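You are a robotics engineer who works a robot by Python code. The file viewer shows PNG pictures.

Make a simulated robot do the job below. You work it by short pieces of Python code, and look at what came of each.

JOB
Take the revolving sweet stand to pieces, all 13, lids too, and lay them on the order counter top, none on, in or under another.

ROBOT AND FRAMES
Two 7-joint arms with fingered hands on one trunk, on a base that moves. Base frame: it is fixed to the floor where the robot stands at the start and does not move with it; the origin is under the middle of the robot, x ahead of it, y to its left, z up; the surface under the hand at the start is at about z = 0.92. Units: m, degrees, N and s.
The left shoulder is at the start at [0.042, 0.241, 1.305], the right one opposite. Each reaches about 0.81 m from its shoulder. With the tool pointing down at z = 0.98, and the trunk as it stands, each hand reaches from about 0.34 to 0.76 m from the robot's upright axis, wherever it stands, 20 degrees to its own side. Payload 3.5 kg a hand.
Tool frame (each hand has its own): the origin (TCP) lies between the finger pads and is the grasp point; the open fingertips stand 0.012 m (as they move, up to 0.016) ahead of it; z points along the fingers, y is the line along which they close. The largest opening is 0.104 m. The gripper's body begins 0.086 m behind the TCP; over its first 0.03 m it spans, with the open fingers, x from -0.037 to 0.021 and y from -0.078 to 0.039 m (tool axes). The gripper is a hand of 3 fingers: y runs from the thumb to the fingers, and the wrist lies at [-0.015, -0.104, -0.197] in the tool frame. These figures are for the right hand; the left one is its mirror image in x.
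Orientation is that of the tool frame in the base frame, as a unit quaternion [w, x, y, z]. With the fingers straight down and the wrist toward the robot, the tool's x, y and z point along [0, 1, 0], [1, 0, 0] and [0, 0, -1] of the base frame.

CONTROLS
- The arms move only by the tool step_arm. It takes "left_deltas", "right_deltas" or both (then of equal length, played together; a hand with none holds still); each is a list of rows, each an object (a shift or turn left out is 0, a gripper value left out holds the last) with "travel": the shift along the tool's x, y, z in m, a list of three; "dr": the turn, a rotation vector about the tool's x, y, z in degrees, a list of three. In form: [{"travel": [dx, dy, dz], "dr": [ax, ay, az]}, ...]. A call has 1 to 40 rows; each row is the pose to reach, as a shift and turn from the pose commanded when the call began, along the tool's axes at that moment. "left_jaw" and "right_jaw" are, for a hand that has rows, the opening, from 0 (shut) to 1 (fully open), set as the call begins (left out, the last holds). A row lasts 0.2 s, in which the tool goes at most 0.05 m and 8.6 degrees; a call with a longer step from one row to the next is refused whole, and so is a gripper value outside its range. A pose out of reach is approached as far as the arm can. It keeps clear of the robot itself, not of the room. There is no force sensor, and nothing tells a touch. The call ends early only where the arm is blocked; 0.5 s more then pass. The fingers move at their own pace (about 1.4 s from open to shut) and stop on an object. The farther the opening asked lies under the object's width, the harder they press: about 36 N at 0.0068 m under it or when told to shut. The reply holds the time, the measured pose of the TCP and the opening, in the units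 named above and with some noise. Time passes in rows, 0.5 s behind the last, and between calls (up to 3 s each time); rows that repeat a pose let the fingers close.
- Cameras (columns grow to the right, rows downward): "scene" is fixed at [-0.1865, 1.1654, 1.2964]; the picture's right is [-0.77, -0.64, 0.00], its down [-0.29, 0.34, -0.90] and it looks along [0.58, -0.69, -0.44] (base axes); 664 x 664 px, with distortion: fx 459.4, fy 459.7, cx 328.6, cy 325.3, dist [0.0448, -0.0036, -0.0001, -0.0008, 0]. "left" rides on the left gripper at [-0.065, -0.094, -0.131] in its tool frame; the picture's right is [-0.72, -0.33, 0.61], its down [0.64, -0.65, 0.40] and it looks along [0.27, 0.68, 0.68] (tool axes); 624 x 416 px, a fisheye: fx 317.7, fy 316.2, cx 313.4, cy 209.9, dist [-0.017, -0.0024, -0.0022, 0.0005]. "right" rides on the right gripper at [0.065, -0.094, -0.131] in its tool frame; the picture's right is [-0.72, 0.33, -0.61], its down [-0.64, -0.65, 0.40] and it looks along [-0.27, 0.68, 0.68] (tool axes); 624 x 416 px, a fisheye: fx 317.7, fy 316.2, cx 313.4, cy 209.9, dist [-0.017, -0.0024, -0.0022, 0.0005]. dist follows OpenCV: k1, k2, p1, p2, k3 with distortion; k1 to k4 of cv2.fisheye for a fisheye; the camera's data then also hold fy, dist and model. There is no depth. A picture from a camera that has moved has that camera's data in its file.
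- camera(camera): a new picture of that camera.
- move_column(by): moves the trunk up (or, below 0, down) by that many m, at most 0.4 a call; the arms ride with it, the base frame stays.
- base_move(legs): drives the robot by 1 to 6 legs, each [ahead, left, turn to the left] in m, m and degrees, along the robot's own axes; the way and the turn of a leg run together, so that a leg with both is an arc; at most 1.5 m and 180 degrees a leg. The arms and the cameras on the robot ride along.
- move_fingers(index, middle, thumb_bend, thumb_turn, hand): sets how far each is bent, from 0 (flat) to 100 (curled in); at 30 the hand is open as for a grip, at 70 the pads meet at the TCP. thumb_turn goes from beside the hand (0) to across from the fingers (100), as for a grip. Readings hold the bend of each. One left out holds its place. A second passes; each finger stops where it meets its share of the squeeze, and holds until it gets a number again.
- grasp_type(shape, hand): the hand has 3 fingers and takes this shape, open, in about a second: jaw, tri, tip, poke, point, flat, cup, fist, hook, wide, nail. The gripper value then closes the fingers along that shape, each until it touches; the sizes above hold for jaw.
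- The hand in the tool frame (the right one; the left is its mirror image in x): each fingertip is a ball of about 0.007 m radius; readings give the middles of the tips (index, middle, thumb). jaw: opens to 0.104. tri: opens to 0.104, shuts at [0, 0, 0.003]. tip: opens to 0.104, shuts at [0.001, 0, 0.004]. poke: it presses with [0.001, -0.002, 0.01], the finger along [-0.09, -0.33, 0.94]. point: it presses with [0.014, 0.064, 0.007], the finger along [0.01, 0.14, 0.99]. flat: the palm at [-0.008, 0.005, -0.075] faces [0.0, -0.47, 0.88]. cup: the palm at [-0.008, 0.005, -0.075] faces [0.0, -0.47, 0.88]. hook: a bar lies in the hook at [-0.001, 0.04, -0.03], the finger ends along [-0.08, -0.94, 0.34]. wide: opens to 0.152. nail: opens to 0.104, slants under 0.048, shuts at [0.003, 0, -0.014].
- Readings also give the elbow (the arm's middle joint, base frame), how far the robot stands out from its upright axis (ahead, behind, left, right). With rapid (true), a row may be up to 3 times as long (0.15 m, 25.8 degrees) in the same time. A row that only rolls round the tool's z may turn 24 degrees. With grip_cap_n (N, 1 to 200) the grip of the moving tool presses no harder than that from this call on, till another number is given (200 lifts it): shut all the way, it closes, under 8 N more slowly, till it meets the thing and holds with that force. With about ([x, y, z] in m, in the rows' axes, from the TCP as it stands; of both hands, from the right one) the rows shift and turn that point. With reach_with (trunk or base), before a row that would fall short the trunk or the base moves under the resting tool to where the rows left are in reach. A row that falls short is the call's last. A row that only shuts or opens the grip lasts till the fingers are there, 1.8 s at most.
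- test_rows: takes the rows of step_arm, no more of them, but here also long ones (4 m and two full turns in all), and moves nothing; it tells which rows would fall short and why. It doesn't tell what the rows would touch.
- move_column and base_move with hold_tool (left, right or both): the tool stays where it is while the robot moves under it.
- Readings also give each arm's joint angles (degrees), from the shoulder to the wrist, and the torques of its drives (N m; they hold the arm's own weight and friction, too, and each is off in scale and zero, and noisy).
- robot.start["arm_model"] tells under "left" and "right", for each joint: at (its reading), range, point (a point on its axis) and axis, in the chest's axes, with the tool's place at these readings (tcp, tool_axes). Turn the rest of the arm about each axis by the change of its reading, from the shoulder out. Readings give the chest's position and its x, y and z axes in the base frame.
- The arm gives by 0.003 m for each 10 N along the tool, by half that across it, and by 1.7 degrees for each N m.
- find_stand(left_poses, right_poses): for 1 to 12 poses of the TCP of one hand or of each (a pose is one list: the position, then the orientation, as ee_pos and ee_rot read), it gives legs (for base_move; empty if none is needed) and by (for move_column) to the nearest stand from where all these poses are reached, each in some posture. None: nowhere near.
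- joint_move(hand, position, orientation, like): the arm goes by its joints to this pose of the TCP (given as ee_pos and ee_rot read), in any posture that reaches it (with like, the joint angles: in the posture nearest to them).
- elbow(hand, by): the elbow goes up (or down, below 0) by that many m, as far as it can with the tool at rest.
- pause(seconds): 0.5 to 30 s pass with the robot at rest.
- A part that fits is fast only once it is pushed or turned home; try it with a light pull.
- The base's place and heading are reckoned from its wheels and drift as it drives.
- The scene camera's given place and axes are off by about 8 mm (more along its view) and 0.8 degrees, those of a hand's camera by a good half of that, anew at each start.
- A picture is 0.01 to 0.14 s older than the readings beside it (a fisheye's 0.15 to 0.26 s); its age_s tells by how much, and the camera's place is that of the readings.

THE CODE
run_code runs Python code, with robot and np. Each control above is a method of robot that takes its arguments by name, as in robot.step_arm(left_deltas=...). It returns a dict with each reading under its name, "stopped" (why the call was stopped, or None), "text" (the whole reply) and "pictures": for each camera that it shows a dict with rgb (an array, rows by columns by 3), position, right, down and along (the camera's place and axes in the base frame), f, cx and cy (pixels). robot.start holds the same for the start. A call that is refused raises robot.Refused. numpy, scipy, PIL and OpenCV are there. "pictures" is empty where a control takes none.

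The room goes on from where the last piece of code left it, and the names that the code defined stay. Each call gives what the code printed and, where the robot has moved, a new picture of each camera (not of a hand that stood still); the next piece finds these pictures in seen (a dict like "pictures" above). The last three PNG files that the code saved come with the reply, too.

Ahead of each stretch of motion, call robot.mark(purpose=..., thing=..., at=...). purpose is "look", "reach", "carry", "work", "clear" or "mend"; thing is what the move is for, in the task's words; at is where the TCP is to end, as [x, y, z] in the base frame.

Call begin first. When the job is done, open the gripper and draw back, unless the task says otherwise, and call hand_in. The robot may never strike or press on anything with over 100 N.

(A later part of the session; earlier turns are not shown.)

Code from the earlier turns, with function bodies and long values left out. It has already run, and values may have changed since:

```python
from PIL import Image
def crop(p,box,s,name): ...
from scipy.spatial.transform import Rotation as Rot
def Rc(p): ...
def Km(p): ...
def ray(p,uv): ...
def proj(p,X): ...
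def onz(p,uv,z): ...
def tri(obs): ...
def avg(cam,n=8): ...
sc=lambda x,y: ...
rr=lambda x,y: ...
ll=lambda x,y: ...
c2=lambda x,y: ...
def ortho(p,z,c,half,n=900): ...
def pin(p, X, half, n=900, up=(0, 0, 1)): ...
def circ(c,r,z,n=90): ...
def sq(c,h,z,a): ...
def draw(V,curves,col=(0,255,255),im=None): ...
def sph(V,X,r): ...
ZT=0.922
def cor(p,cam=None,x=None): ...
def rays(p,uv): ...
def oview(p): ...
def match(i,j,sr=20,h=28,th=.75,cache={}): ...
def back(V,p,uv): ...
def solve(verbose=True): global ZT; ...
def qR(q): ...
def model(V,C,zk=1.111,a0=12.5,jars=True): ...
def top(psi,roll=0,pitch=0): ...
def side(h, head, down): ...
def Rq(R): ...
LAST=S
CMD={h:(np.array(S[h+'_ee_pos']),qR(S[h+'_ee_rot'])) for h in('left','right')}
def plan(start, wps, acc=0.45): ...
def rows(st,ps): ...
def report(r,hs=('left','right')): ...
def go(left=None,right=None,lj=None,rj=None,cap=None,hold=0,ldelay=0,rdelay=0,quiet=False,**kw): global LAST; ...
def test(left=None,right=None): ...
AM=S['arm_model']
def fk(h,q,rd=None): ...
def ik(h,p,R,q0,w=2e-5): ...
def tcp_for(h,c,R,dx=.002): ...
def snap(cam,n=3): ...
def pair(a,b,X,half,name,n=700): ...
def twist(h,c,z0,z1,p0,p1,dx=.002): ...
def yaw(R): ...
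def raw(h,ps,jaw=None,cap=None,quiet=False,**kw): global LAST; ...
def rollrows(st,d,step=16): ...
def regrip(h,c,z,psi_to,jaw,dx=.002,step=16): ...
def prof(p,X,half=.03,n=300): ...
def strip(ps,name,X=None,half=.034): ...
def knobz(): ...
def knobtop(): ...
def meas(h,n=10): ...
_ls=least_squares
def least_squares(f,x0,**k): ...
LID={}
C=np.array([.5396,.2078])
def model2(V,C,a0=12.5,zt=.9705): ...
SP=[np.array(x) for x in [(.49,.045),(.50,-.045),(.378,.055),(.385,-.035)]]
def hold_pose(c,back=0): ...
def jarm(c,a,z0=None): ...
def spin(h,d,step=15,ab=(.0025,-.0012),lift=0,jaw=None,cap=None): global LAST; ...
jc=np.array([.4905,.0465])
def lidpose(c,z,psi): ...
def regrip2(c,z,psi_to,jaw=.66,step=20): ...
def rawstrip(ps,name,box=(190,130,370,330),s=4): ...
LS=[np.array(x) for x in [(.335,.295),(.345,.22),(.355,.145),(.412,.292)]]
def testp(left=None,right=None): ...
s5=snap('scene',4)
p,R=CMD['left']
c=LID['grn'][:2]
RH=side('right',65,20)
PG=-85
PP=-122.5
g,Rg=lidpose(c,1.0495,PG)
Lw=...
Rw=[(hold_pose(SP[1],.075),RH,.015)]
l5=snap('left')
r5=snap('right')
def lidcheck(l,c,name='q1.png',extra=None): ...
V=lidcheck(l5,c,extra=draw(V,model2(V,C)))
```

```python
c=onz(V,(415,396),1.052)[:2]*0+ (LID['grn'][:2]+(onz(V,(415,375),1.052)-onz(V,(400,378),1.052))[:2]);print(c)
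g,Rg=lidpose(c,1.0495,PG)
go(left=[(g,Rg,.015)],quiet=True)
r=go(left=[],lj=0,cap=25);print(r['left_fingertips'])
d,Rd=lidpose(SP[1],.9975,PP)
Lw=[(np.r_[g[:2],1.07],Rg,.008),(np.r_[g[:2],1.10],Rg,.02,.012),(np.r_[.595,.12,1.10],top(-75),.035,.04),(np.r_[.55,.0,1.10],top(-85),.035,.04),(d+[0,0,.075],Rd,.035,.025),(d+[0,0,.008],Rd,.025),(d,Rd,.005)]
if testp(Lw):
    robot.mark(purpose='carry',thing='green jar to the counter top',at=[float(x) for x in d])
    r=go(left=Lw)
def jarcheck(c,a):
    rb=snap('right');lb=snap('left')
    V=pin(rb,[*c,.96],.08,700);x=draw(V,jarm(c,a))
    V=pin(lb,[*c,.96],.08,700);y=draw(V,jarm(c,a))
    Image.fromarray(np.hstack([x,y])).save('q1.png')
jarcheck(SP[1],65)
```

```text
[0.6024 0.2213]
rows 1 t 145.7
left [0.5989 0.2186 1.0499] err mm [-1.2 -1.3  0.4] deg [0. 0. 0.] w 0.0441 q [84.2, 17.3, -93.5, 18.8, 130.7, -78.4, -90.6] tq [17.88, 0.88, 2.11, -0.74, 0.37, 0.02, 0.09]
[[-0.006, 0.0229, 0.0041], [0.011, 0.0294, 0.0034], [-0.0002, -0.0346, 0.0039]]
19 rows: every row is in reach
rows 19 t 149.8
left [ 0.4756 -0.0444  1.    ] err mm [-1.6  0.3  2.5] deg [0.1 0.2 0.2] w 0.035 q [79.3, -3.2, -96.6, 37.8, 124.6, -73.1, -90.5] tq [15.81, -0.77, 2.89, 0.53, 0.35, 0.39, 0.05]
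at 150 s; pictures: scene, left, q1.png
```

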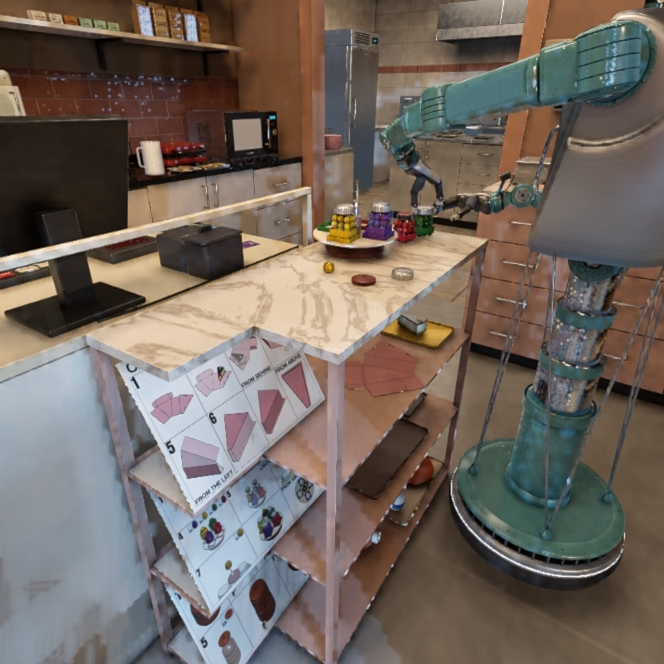

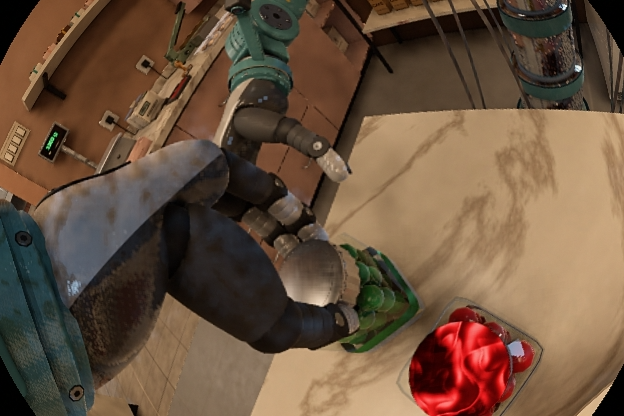

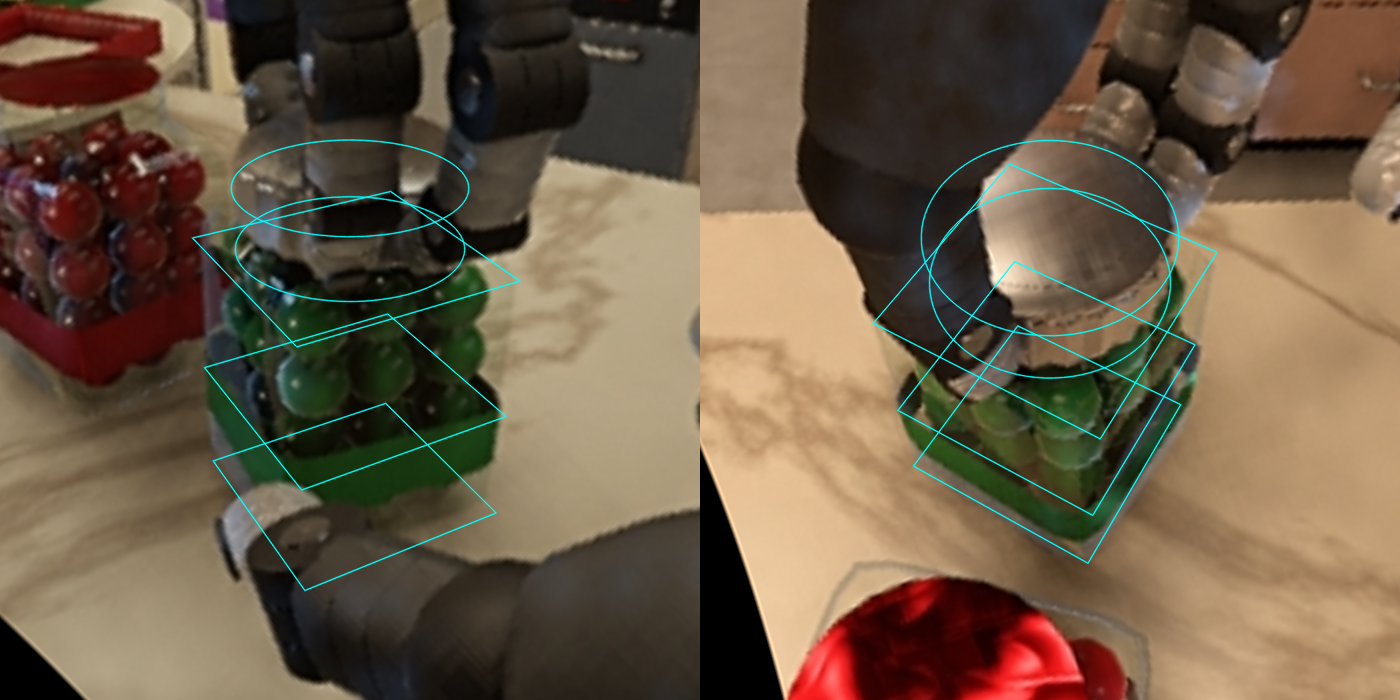

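```python
def hold_jar(jc,name):
    robot.mark(purpose='reach',thing=name+' jar: hold it',at=[float(x) for x in hold_pose(jc)])
    go(right=[(hold_pose(jc),RH,.025)],quiet=True)
    r=go(right=[],rj=0,cap=35);print(r['right_fingertips']);return r
def unscrew(jc,name,a,b):
    robot.mark(purpose='work',thing='lid of the '+name+' jar: unscrew',at=[float(jc[0]),float(jc[1]),1.006])
    pics=[snap('right',2)]
    for k in range(3):
        if k:
            r=regrip2(jc,.999+.0016*k,a)
            if r['stopped']: return pics
            go(left=[],lj=0,cap=25,quiet=True)
        r=spin('left',b-yaw(CMD['left'][1]),step=16,lift=[.004,.003,.004][k])
        pics.append(snap('right',2))
        if r['stopped']: print(r['text']);return pics
    return pics
jc=SP[1]+[-.0005,.0005]
hold_jar(jc,'green')
pics=unscrew(jc,'green',-128,68)
rawstrip(pics[1:],'q2.png',box=(170,110,370,330),s=3)
```

```text
rows 1 t 153.3
right [ 0.4787 -0.0447  0.9551] err mm [-0.8 -0.2  1.1] deg [ 0.1  0.1 -0.1] w 0.0457 q [-1.6, 6.1, -19.0, 96.1, -153.0, 17.4, -125.8] tq [3.99, -0.13, 1.39, 5.37, 0.05, -0.75, -0.09]
[[0.005, 0.0352, 0.0038], [-0.0105, 0.0352, 0.0032], [0.0002, -0.0286, 0.0031]]
rows 14 t 156.8
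left [ 0.4857 -0.0463  1.0022] err mm [ 2.9 -1.5  0.7] deg [-0.  -0.8 -0.1] w 0.0345 q [73.3, -21.8, -90.6, 42.2, 45.1, -106.4, 131.7] tq [13.65, -3.54, 2.73, 1.8, 0.03, -1.02, 0.01]
right [ 0.4784 -0.0435  0.9556] err mm [-1.1  1.   1.6] deg [-0.1 -0.1  0.2] w 0.0432 q [-1.8, 6.3, -19.0, 96.4, -153.0, 17.3, -125.9] tq [4.46, 0.25, 2.57, 4.37, -0.16, -0.66, -0.03]
rows 14 t 160.3
left [ 0.4766 -0.0443  0.9997] err mm [-0.2 -0.4 -0.9] deg [-0.1  0.3 -0.2] w 0.0697 q [76.5, -7.7, -86.4, 28.9, 114.8, -81.7, -97.2] tq [17.16, -1.41, 2.58, 1.2, 0.37, 0.02, 0.15]
rows 15 t 165.5
left [ 0.4832 -0.0443  1.0028] err mm [ 0.9  0.  -0.8] deg [-0.2 -0.2 -0. ] w 0.0365 q [71.1, -21.7, -85.3, 42.6, 39.1, -108.5, 129.6] tq [13.31, -3.84, 2.46, 1.31, 0.17, -1.12, -0.03]
right [ 0.4787 -0.0448  0.9544] err mm [-0.8 -0.3  0.4] deg [ 0.  -0.1  0. ] w 0.0427 q [-1.8, 6.2, -19.0, 96.4, -153.0, 17.4, -125.9] tq [4.48, 0.64, 2.94, 4.26, -0.21, -0.73, -0.04]
rows 14 t 169.0
left [ 0.4759 -0.0427  1.0011] err mm [-0.9  1.2 -1.1] deg [-0.2  0.2  0.1] w 0.0692 q [76.5, -6.9, -86.3, 30.5, 114.7, -81.2, -96.6] tq [16.93, -1.37, 2.73, 1.1, 0.37, 0.01, 0.12]
rows 15 t 174.2
left [ 0.4839 -0.0448  1.0061] err mm [ 1.6 -0.5 -0.1] deg [-0.2 -0.1 -0.1] w 0.0338 q [72.6, -21.4, -87.5, 43.1, 42.6, -108.0, 130.4] tq [12.44, -3.54, 2.23, 1.4, 0.03, -0.89, -0.01]
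right [ 0.4792 -0.0451  0.9541] err mm [-0.3 -0.6  0.1] deg [0.  0.  0.2] w 0.0428 q [-1.8, 6.2, -19.0, 96.3, -153.0, 17.4, -126.0] tq [4.66, 0.31, 2.96, 5.13, -0.16, -0.86, -0.01]
at 174 s; pictures: scene, right, left, q2.png
```

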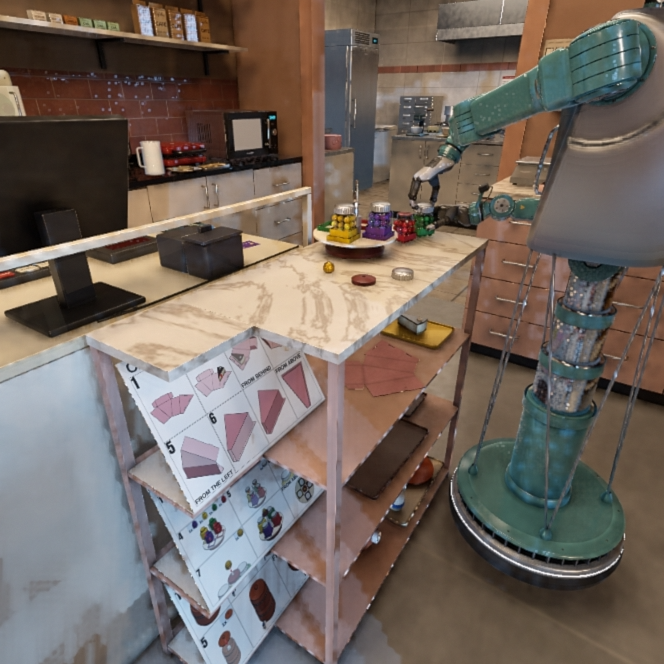

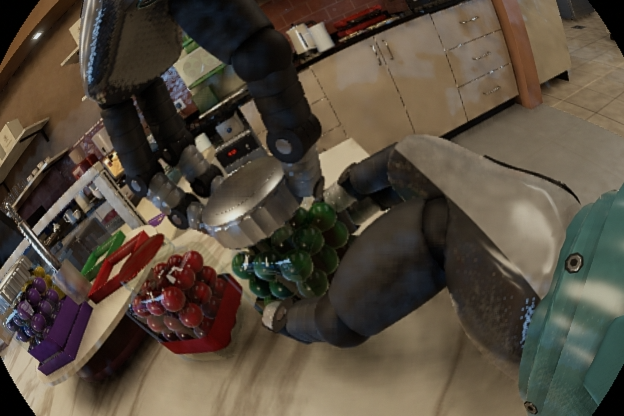

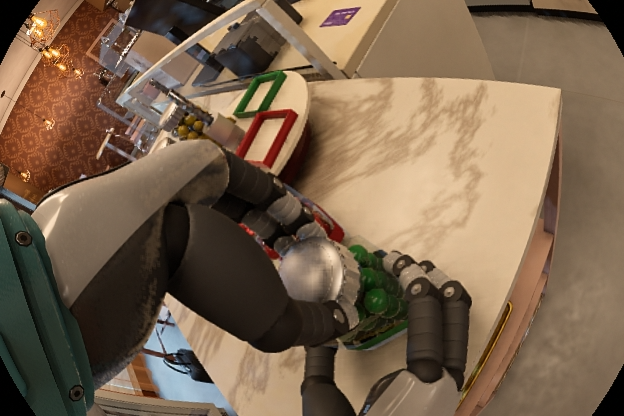

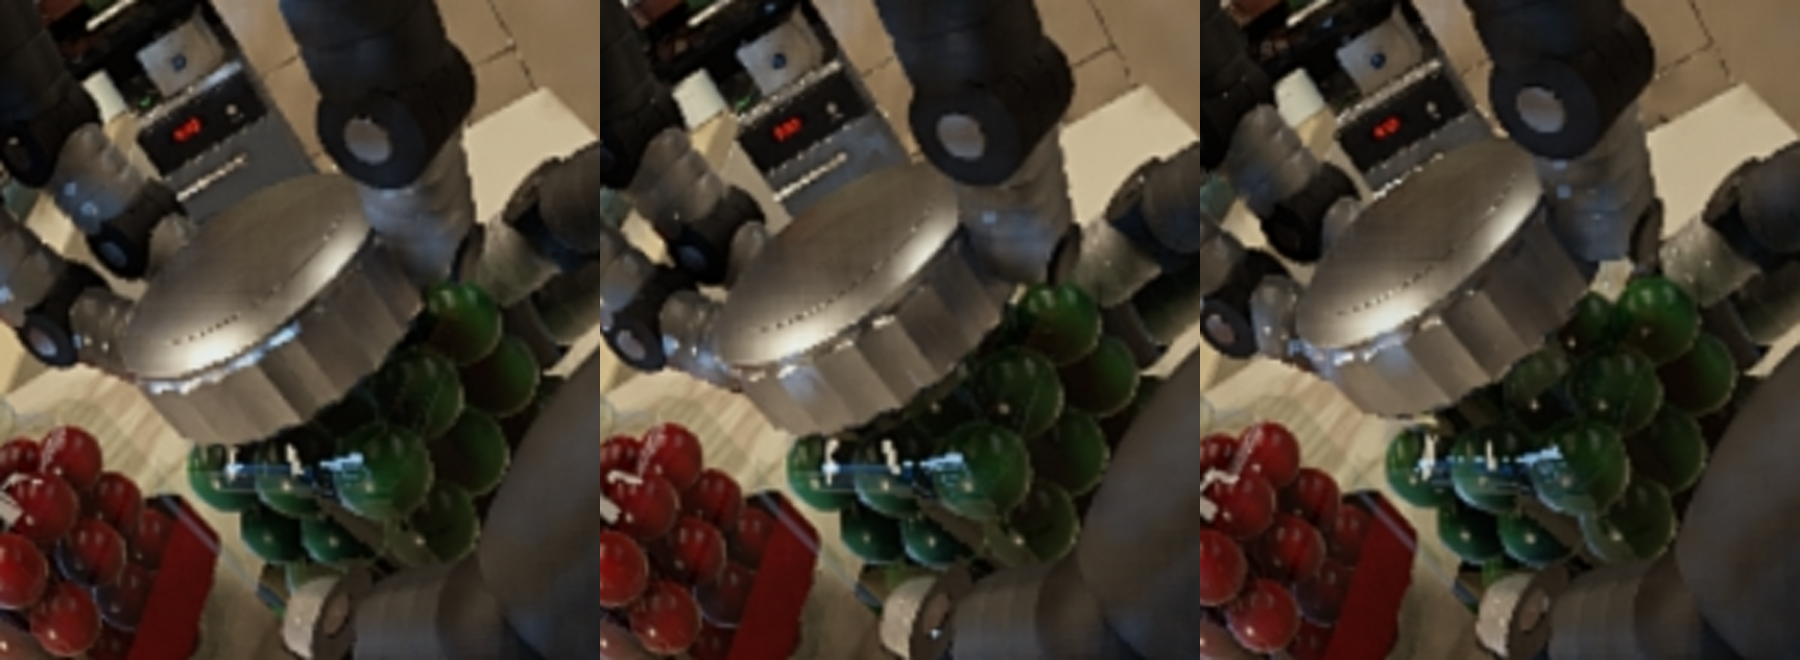

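```python
def liftoff(name,dz=.008):
    p,R=CMD['left']
    robot.mark(purpose='carry',thing='lid of the '+name+' jar off the jar',at=[float(x) for x in p+[0,0,.03]])
    r=go(left=[(p+[0,0,dz],R,.004)]);report(r,['right'])
    x=snap('right',2);rawstrip([pics[-1],x],'q2.png',box=(170,110,370,330),s=3)
    return r['left_ee_pos'][2]-CMD['left'][0][2]>-.0016 and r['right_ee_pos'][2]-CMD['right'][0][2]<.0016
print(liftoff('green'))
```

```text
rows 2 t 175.2
left [ 0.4813 -0.0443  1.0145] err mm [-1.   0.   0.3] deg [ 0.   0.2 -0.3] w 0.0352 q [73.2, -20.9, -86.9, 44.7, 42.8, -109.6, 130.5] tq [14.94, -3.43, 2.63, 1.26, -0.49, -0.18, 0.06]
right [ 0.4791 -0.0445  0.9544] err mm [-0.4  0.   0.4] deg [0.  0.1 0.1] w 0.0428 q [-1.7, 6.2, -18.9, 96.2, -152.9, 17.5, -125.9] tq [4.7, -1.05, 1.93, 5.71, -0.09, -0.84, -0.05]
True
at 175 s; pictures: scene, left, q2.png
```

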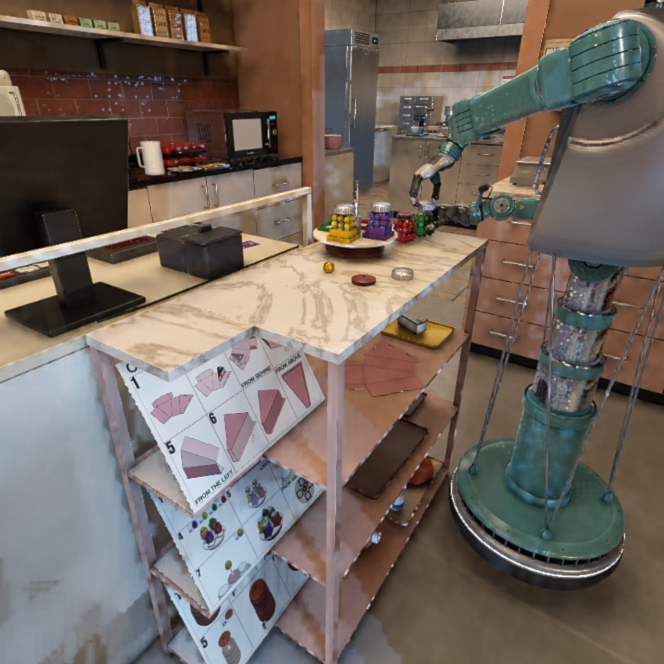

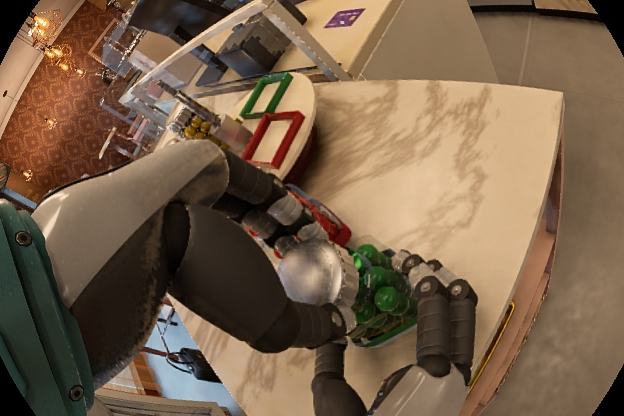

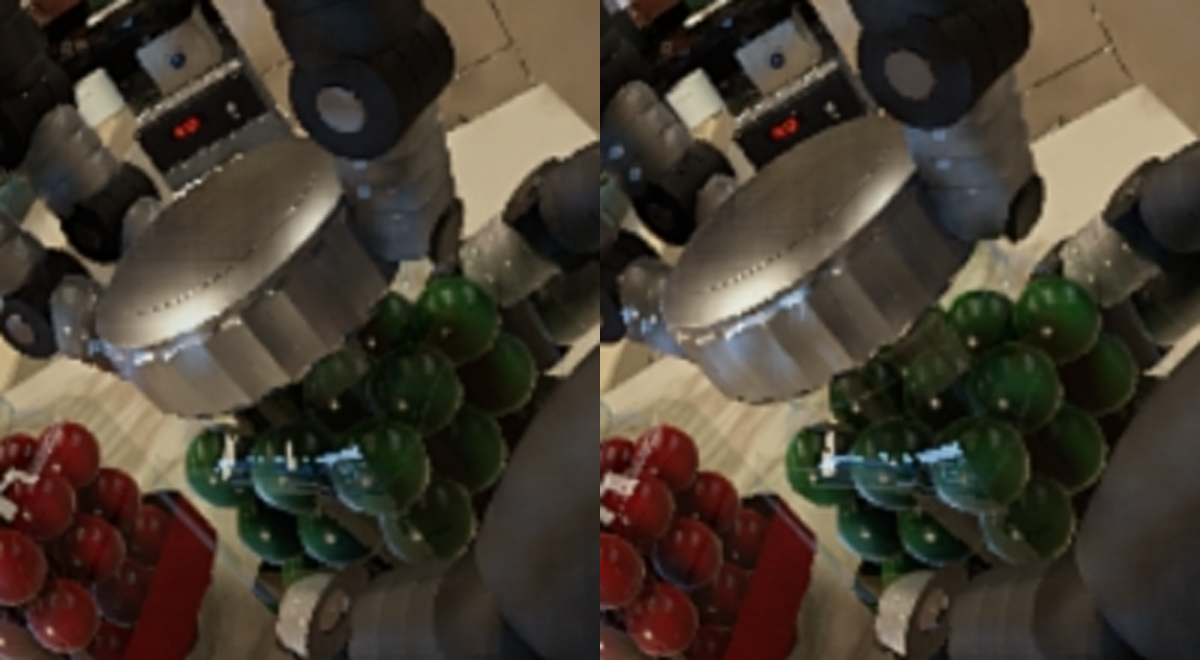

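```python
p,R=CMD['left']
g,Rg=lidpose(LS[1],ZT+.0125,-15)
Lw=[(p+[0,0,.022],R,.015,.008),(np.r_[.40,.04,1.045],top(30),.04,.04),(np.r_[.355,.16,1.01],top(0),.04,.04),(g+[0,0,.03],Rg,.04,.015),(g+[0,0,.008],Rg,.015),(g,Rg,.006)]
RH2=side('right',80,20)
Rw=[(hold_pose(jc,.08),RH,.03,.025),(np.r_[.347,-.10,.985],RH2,.035)]
if testp(Lw,Rw):
    robot.mark(purpose='carry',thing='lid of the green jar to the counter top',at=[float(x) for x in g])
    r=go(left=Lw,right=Rw,rj=.78,rdelay=4)
s5=snap('scene',4);l5=snap('left')
V=pin(s5,[*LS[1],ZT+.01],.05,700);Image.fromarray(draw(V,[circ(LS[1],.0245,ZT)])).save('q1.png')
```

```text
15 rows: every row is in reach
rows 15 t 178.7
left [0.3453 0.2177 0.9327] err mm [-0.2  0.4  0.7] deg [0.1 0.2 0. ] w 0.0358 q [78.2, 60.2, -124.5, 130.3, 7.3, -54.6, 91.3] tq [7.69, 2.49, 3.54, 1.97, -0.33, 0.15, 0.12]
right [ 0.347  -0.1001  0.9856] err mm [ 0.  -0.1  0.6] deg [ 0.   0.3 -0.1] w 0.0809 q [-15.8, 39.7, -25.2, 118.9, -130.0, 9.7, -128.5] tq [1.34, 4.39, 3.63, 4.76, -0.09, -0.77, -0.09]
at 179 s; pictures: scene, right, left, q1.png
```

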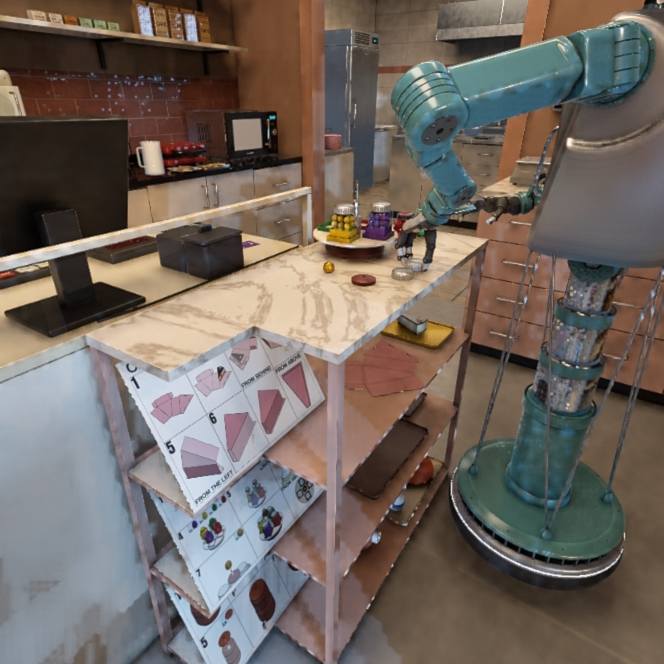

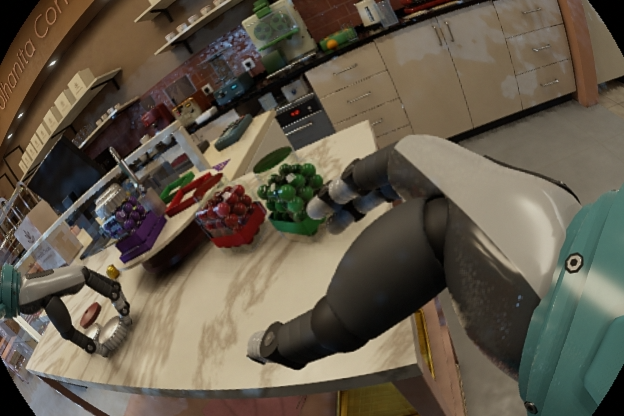

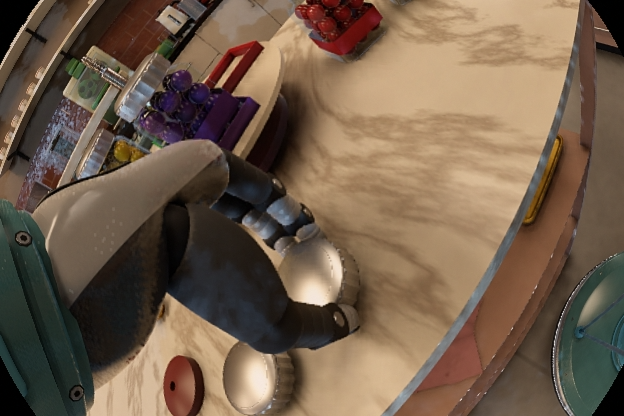

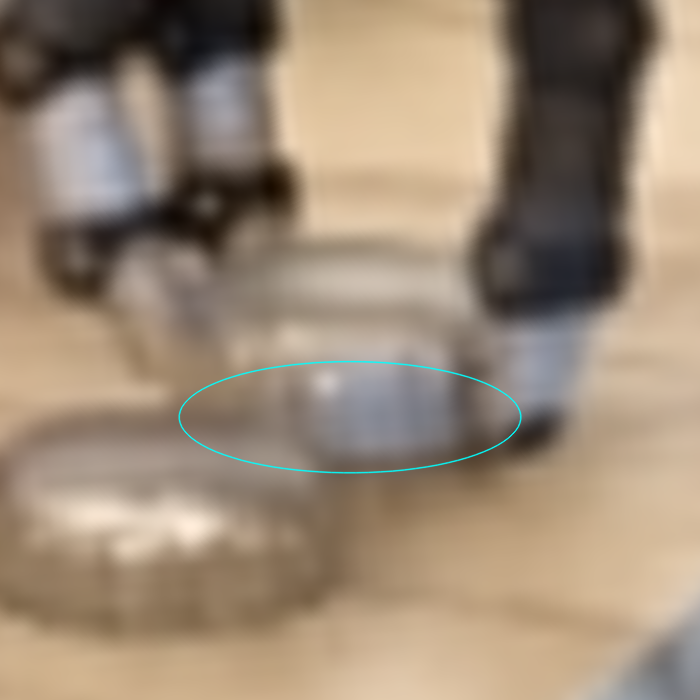

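```python
p,R=CMD['left'];c=LID['pur'][:2]
RH=RH2;PG=-97.5;PP=-120
g,Rg=lidpose(c,1.0495,PG)
Lw=[(p+[0,0,.03],R,.02,.01),(np.r_[.385,.21,1.10],top(-60),.04,.04),(g+[0,0,.055],Rg,.04,.015),(g+[0,0,.03],Rg,.02)]
Rw=[(hold_pose(SP[2],.075),RH,.02)]
if testp(Lw,Rw):
    robot.mark(purpose='clear',thing='lid of the green jar',at=[float(x) for x in p+[0,0,.04]])
    go(left=[],lj=.66,quiet=True)
    robot.mark(purpose='reach',thing='lid of the purple jar',at=[float(x) for x in g])
    r=go(left=Lw,right=Rw)
    l5=snap('left');r5=snap('right')
    V=pin(r5,[*C,1.0],.13,800)
    V=lidcheck(l5,c,extra=draw(V,model2(V,C)))
```

```text
14 rows: every row is in reach
rows 14 t 183.6
left [0.4716 0.1933 1.0804] err mm [-0.2  0.4  0.9] deg [ 0.   0.  -0.2] w 0.0679 q [96.4, 45.3, -107.5, 83.7, 131.1, -60.8, -74.4] tq [13.86, -0.42, 5.16, -1.08, 0.34, 0.22, 0.14]
right [ 0.3602 -0.0133  0.9795] err mm [ 0.4  1.1 -0.2] deg [ 0.   0.3 -0.1] w 0.0809 q [-13.2, 18.3, -26.3, 114.9, -142.6, 20.9, -132.1] tq [1.85, 1.28, 1.81, 5.2, 0.01, -0.79, -0.12]
at 184 s; pictures: scene, right, left, q1.png
```

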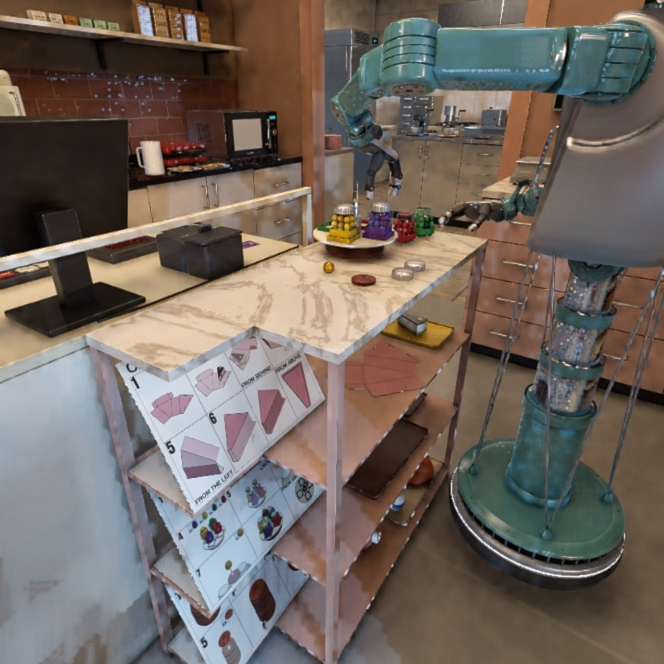

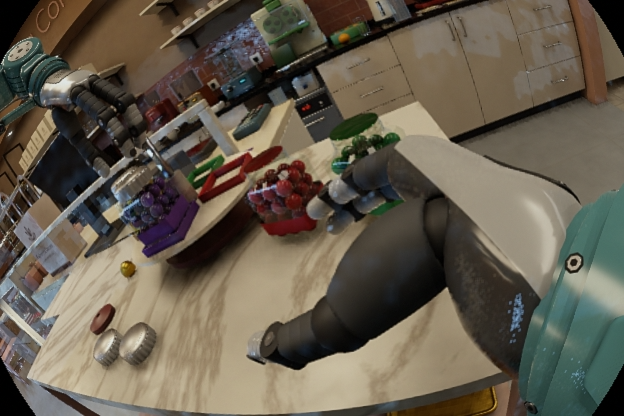

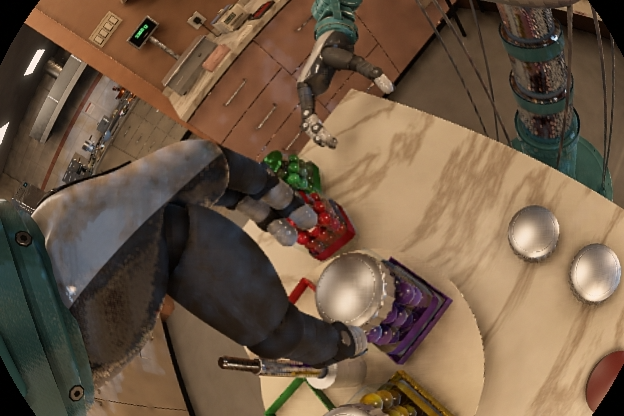

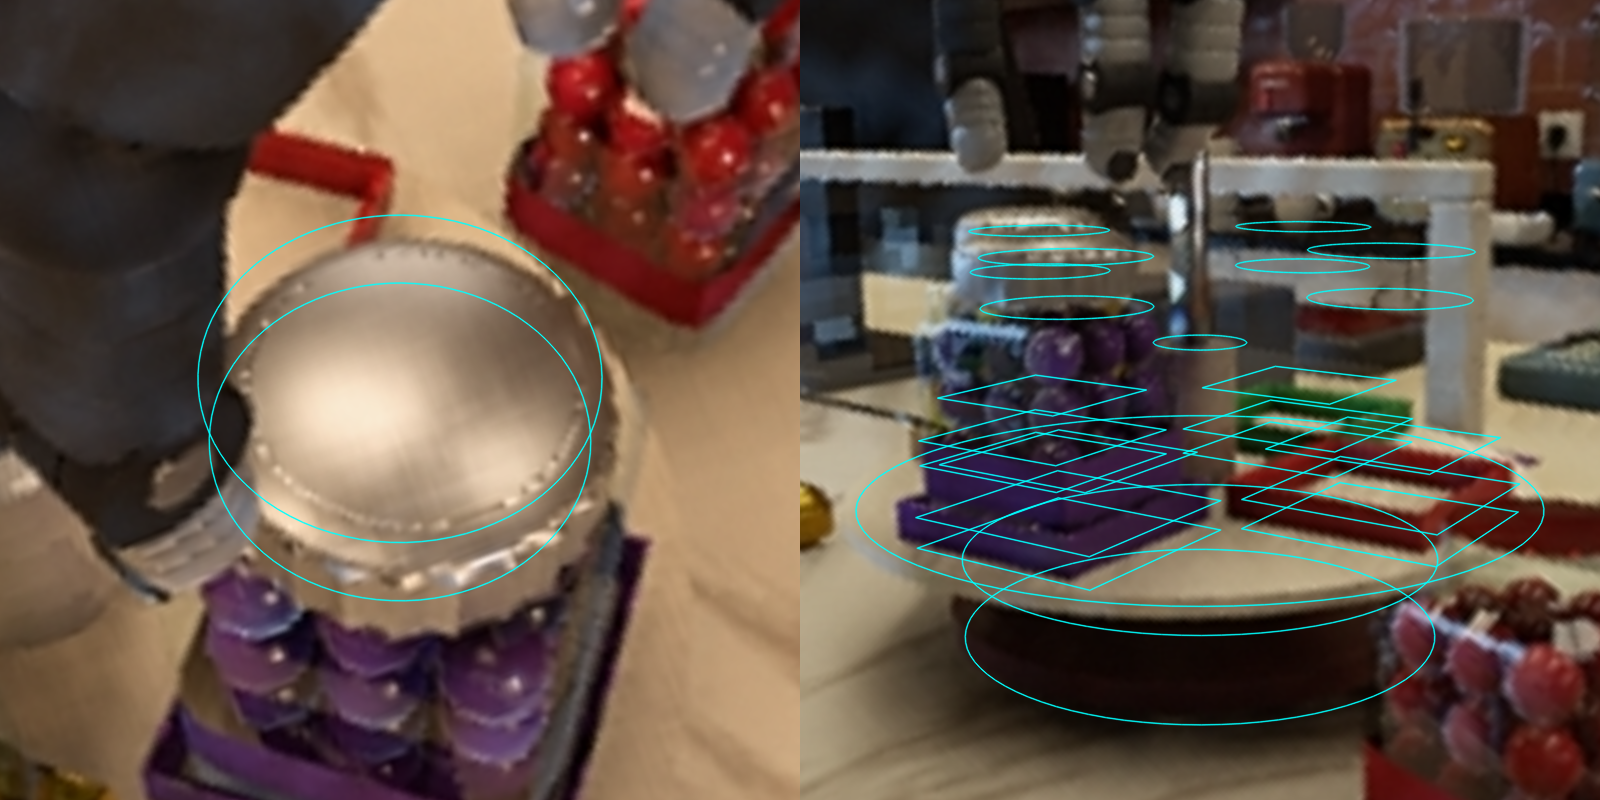

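```python
c=LID['pur'][:2]+(onz(V,(416,411),1.052)-onz(V,(400,378),1.052))[:2];print(c)
ang=np.degrees(np.arctan2(*(C-c)[::-1]));print(ang,np.linalg.norm(C-c))
PG2=PG+np.clip(ang-12.4,-6,6)
g,Rg=lidpose(c,1.0495,PG2)
go(left=[(g+[0,0,.018],Rg,.012,.005),(g,Rg,.015)],quiet=True)
r=go(left=[],lj=0,cap=25);print(r['left_fingertips'])
d,Rd=lidpose(SP[2],.9985,PP)
Lw=[(np.r_[g[:2],1.07],Rg,.008),(np.r_[g[:2],1.085],Rg,.015,.008),(d+[.01,.015,.07],Rd,.035,.04),(d+[0,0,.008],Rd,.025),(d,Rd,.005)]
if testp(Lw):
    robot.mark(purpose='carry',thing='purple jar to the counter top',at=[float(x) for x in d])
    r=go(left=Lw)
jarcheck(SP[2],80)
```

```text
[0.4703 0.197 ]
8.839830313946381 0.07008527164187824
rows 1 t 186.2
left [0.4665 0.1956 1.0482] err mm [-1.2 -0.7 -1.3] deg [0. 0. 0.] w 0.0431 q [91.9, 44.4, -106.6, 81.3, 130.4, -61.2, -79.9] tq [14.36, 0.23, 5.07, -0.88, 0.43, 0.14, 0.06]
[[-0.0057, 0.0258, 0.0035], [0.0112, 0.0271, 0.004], [0.0004, -0.0299, 0.0031]]
13 rows: every row is in reach
rows 13 t 189.3
left [0.3684 0.0542 0.9996] err mm [-0.8 -1.   1.1] deg [ 0.   0.1 -0.2] w 0.0365 q [88.3, 29.1, -111.0, 95.0, 122.4, -49.8, -73.2] tq [14.19, 0.34, 5.77, -0.13, 0.47, 0.21, 0.06]
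at 189 s; pictures: scene, left, q1.png
```

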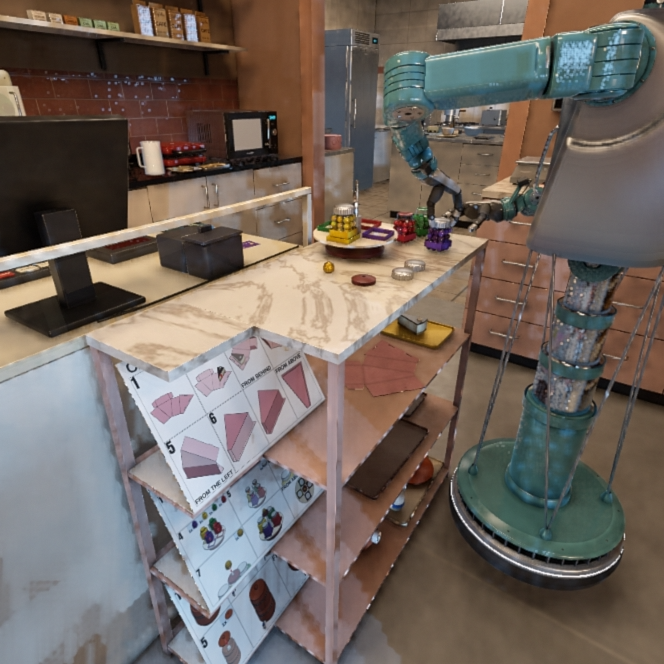

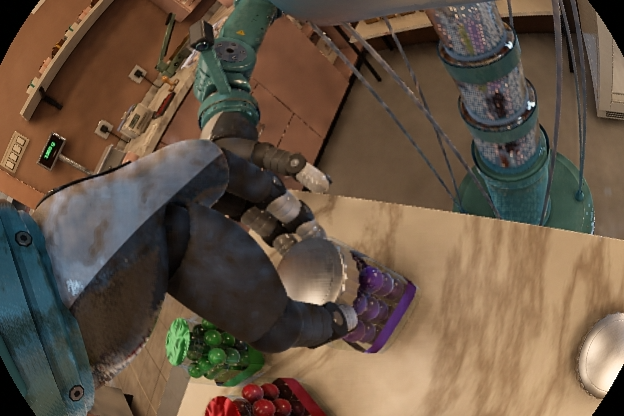

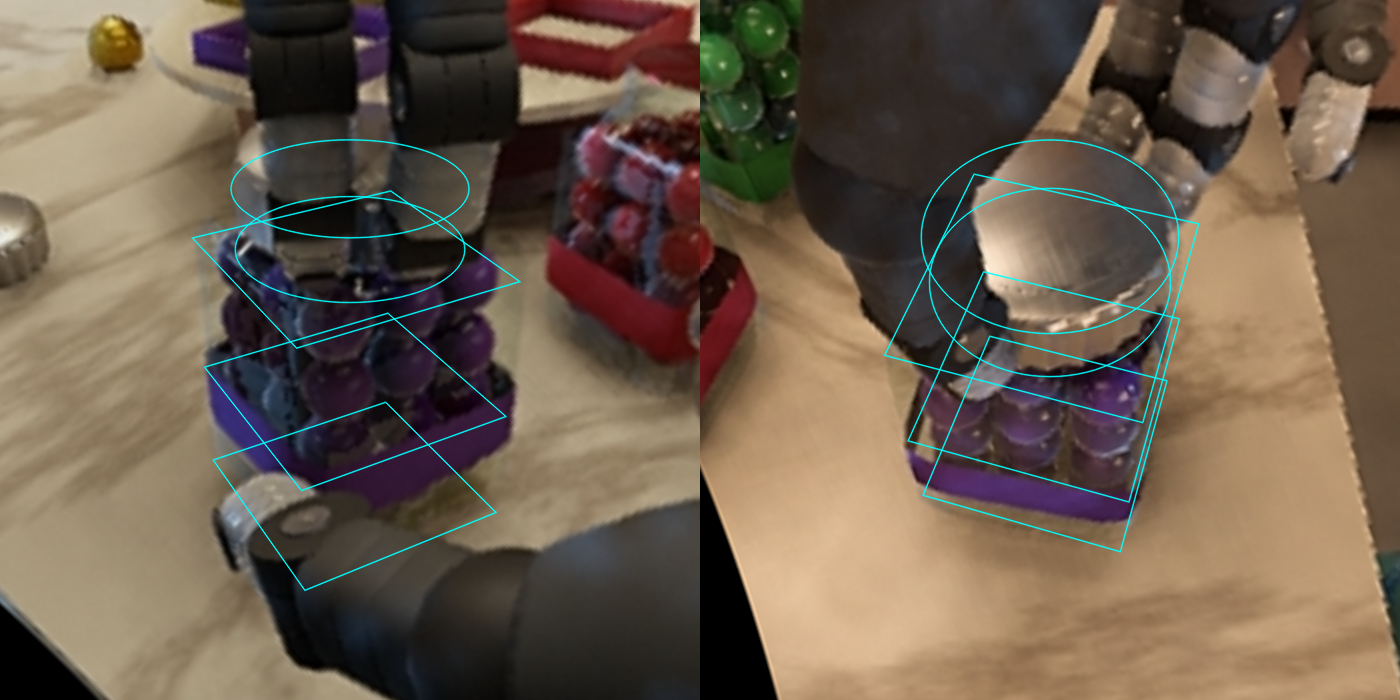

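```python
def stroke_ok(jc,a,b):
    a0=yaw(CMD['left'][1])
    seq=list(np.linspace(a0,b,10)[1:])+list(np.linspace(b,a,8)[1:])+list(np.linspace(a,b,9)[1:])
    L=[lidpose(jc,1.002,x) for x in seq];Rr=[(hold_pose(jc),RH)]*len(L)
    t=robot.test_rows(left_deltas=rows(CMD['left'],L),right_deltas=rows(CMD['right'],Rr))['text'].split('\n')[0][:300];print(a,b,t);return t.startswith('every')
jc=SP[2]+[0,.0005]
for a,b in ((-124,72),(-120,75),(-115,80)):
    if stroke_ok(jc,a,b): break
else: raise SystemExit
hold_jar(jc,'purple')
pics=unscrew(jc,'purple',a,b)
rawstrip(pics[1:],'q3.png',box=(170,110,370,330),s=3)
```

```text
-124 72 left hand would fall short: row 9, 10, 24 (row 9: joint 3 at its end (1 is at the shoulder); short by 0.001 m and 208.0 degrees; another posture of the arm reaches the last pose; with reach_with the robot looks for a place from which the rows are in reach)
-120 75 left hand would fall short: row 9, 10, 24 (row 9: joint 7 at its end (1 is at the shoulder); short by 0.002 m and 26.0 degrees; another posture of the arm reaches the last pose; with reach_with the robot looks for a place from which the rows are in reach)
-115 80 left hand would fall short: row 9, 10, 15, 24 (row 9: joint 3 at its end (1 is at the shoulder); short by 0.001 m and 199.0 degrees; another posture of the arm reaches the last pose; with reach_with the robot looks for a place from which the rows are in reach)
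Traceback (most recent call last):
  File "code58", line 10, in <module>
    else: raise SystemExit
          ^^^^^^^^^^^^^^^^
SystemExit
at 189 s; pictures: scene
```

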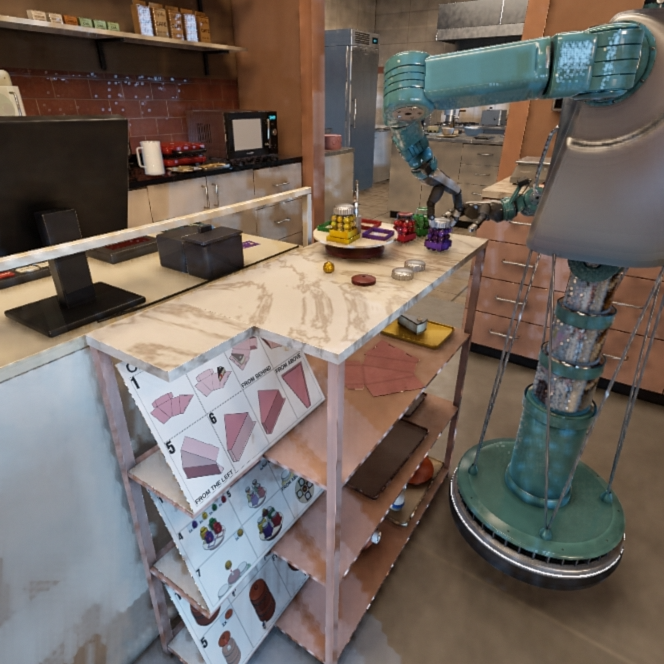

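```python
def stroke_ok(jc,a,b):
    a0=yaw(CMD['left'][1])
    seq=list(np.linspace(a0,b,13)[1:])+list(np.linspace(b,a,13)[1:])+list(np.linspace(a,b,15)[1:])
    L=[lidpose(jc,1.002,x) for x in seq];Rr=[(hold_pose(jc),RH)]*len(L)
    t=robot.test_rows(left_deltas=rows(CMD['left'],L),right_deltas=rows(CMD['right'],Rr))['text'].split('\n')[0][:200];print(a,b,t);return t.startswith('every')
for a,b in ((-135,62),(-145,56),(-152,50),(-162,45),(-170,40)): stroke_ok(jc,a,b)
```

```text
-135 62 left hand would fall short: row 12, 13, 21, 38 (row 12: joint 3 at its end (1 is at the shoulder); short by 0.001 m and 217.0 degrees; another posture of the arm reaches the last pose; with reach_with
-145 56 left hand would fall short: row 21 (row 21: joint 3 at its end (1 is at the shoulder); short by 0.001 m and 13.0 degrees; another posture of the arm reaches the last pose; with reach_with the robot lo
-152 50 left hand would fall short: row 20 (row 20: joint 3 at its end (1 is at the shoulder); short by 0.0 m and 4.0 degrees; another posture of the arm reaches the last pose; with reach_with the robot looks
-162 45 left hand would fall short: row 20 (row 20: joint 3 at its end (1 is at the shoulder); short by 0.001 m and 12.0 degrees; another posture of the arm reaches the last pose; with reach_with the robot lo
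-170 40 every row is in reach
at 189 s; pictures: scene
```

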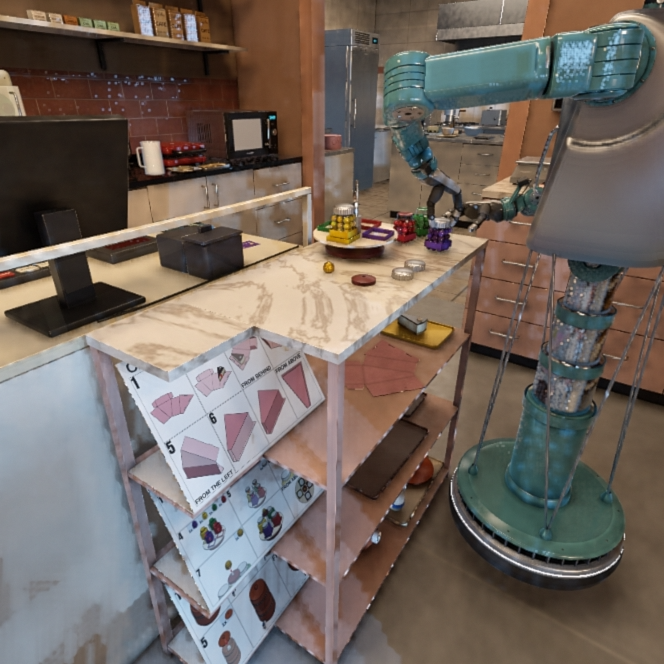

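```python
def ik_el(h,p,R,q0,ez):
    rg=np.array(AM[h]['range'])
    def f(q):
        a,b,pt=fk(h,q);return np.r_[a-p,.2*Rot.from_matrix(R.T@b).as_rotvec(),.1*(pt[3][2]-ez),1e-6*(q-q0)]
    r=_ls(f,q0);return r.x
print(LAST['left_elbow'],fk('left',LAST['left_joint angles'])[2][3])
for ez in (1.32,1.26,1.21,1.17):
    q=np.array(LAST['left_joint angles']);print(ez)
    for psi in (-120,-140,-120,-90,-60,-30,0,30,50,70):
        q=ik_el('left',*lidpose(jc,1.0,psi),q,ez)
        if psi in(-140,-90,-60,-30,30,50,70): print('  ',psi,np.round(q))
```

```text
[0.3119, 0.3644, 1.3048] [0.3118 0.3642 1.3063]
1.32
   -140 [  92.   21. -116.   86.  133.  -61.  -95.]
   -90 [  92.   35. -116.  109.   97.  -30.  -26.]
   -60 [  92.   36. -119.  121.   45.  -35.   47.]
   -30 [  92.   30. -121.  126.   29.  -60.   91.]
   30 [  92.    8. -118.  116.   54.  -95.  145.]
   50 [  92.    3. -117.  107.   66.  -99.  158.]
   70 [  92.   -0. -116.   98.   79. -101.  170.]
1.26
   -140 [ 77.  25. -95.  86. 114. -73. -87.]
   -90 [ 75.  39. -96. 109.  87. -44. -25.]
   -60 [ 75.  41. -99. 121.  49. -46.  32.]
   -30 [  77.   35. -104.  126.   29.  -67.   76.]
   30 [  79.   13. -106.  116.   44. -106.  135.]
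   50 [  79.    8. -105.  107.   55. -112.  151.]
   70 [  79.    4. -103.   98.   66. -115.  166.]
1.21
   -140 [ 65.  24. -76.  86. 101. -84. -83.]
   -90 [ 61.  39. -78. 109.  80. -56. -27.]
   -60 [ 61.  41. -82. 121.  49. -55.  22.]
   -30 [ 63.  36. -90. 126.  28. -73.  65.]
   30 [  68.   15.  -95.  116.   34. -114.  125.]
   50 [  68.   10.  -94.  107.   43. -121.  142.]
   70 [  68.    6.  -91.   98.   52. -125.  159.]
1.17
   -140 [ 55.  20. -61.  86.  91. -95. -82.]
   -90 [ 50.  35. -64. 109.  75. -66. -29.]
   -60 [ 49.  39. -68. 121.  48. -63.  14.]
   -30 [ 52.  35. -77. 126.  26. -77.  56.]
   30 [  58.   15.  -86.  116.   24. -118.  115.]
   50 [  58.   10.  -84.  107.   31. -127.  133.]
   70 [  58.    5.  -81.   98.   38. -132.  149.]
at 189 s; pictures: none, as the robot has not moved
```

```python
hold_jar(jc,'purple')
robot.mark(purpose='work',thing='lid of the purple jar: elbow down to turn it',at=[float(x) for x in CMD['left'][0]])
LAST=r=robot.elbow(hand='left',by=-.09);report(r);print(r['left_elbow'],r['text'][:200])
for a,b in ((-124,72),(-135,62),(-145,56),(-152,50),(-162,45)):
    if stroke_ok(jc,a,b): break
```

```text
rows 1 t 192.4
right [0.371  0.0559 0.9541] err mm [-1.   0.4  0.1] deg [ 0.   0.3 -0.1] w 0.0513 q [-9.3, 6.2, -30.7, 103.6, -149.7, 18.9, -134.7] tq [1.94, -1.72, 0.26, 5.74, 0.13, -0.68, -0.08]
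[[0.0055, 0.0335, 0.0037], [-0.0101, 0.0355, 0.0034], [0.0016, -0.0313, 0.0033]]
left [0.3684 0.0547 1.    ] err mm [-0.8 -0.5  1.5] deg [-0.1  0.3 -0.2] w 0.0359 q [65.2, 31.0, -79.3, 94.9, 99.6, -70.0, -64.6] tq [14.19, 0.6, 5.85, 1.87, 0.22, 0.38, 0.1]
right [0.3708 0.056  0.9545] err mm [-1.2  0.5  0.5] deg [ 0.1  0.3 -0. ] w 0.0445 q [-9.3, 6.3, -30.8, 103.5, -149.7, 18.8, -134.7] tq [1.35, -2.36, 0.66, 5.44, 0.04, -0.63, -0.09]
[0.2826, 0.3695, 1.2185] time: 193.6
left_ee_pos: [0.3684, 0.0547, 1.0]
left_ee_rot: [0.001, 0.965, -0.26, -0.002]
left_width: 0.0359
left_shape: jaw
left_bend: [56.0, 55.0, 55.0, 100.0]
left_fingertips: [[-0.0062, 0.0248, 0.
-124 72 left hand would fall short: row 12, 13, 38 (row 12: joint 7 at its end (1 is at the shoulder); short by 0.001 m and 30.0 degrees; another posture of the arm reaches the last pose; with reach_with the 
-135 62 left hand would fall short: row 12, 13, 21, 38 (row 12: joint 3 at its end (1 is at the shoulder); short by 0.001 m and 217.0 degrees; another posture of the arm reaches the last pose; with reach_with
-145 56 left hand would fall short: row 21 (row 21: joint 3 at its end (1 is at the shoulder); short by 0.001 m and 13.0 degrees; another posture of the arm reaches the last pose; with reach_with the robot lo
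-152 50 left hand would fall short: row 20 (row 20: joint 3 at its end (1 is at the shoulder); short by 0.0 m and 4.0 degrees; another posture of the arm reaches the last pose; with reach_with the robot looks
-162 45 left hand would fall short: row 20 (row 20: joint 3 at its end (1 is at the shoulder); short by 0.001 m and 12.0 degrees; another posture of the arm reaches the last pose; with reach_with the robot lo
at 194 s; pictures: scene, right
```

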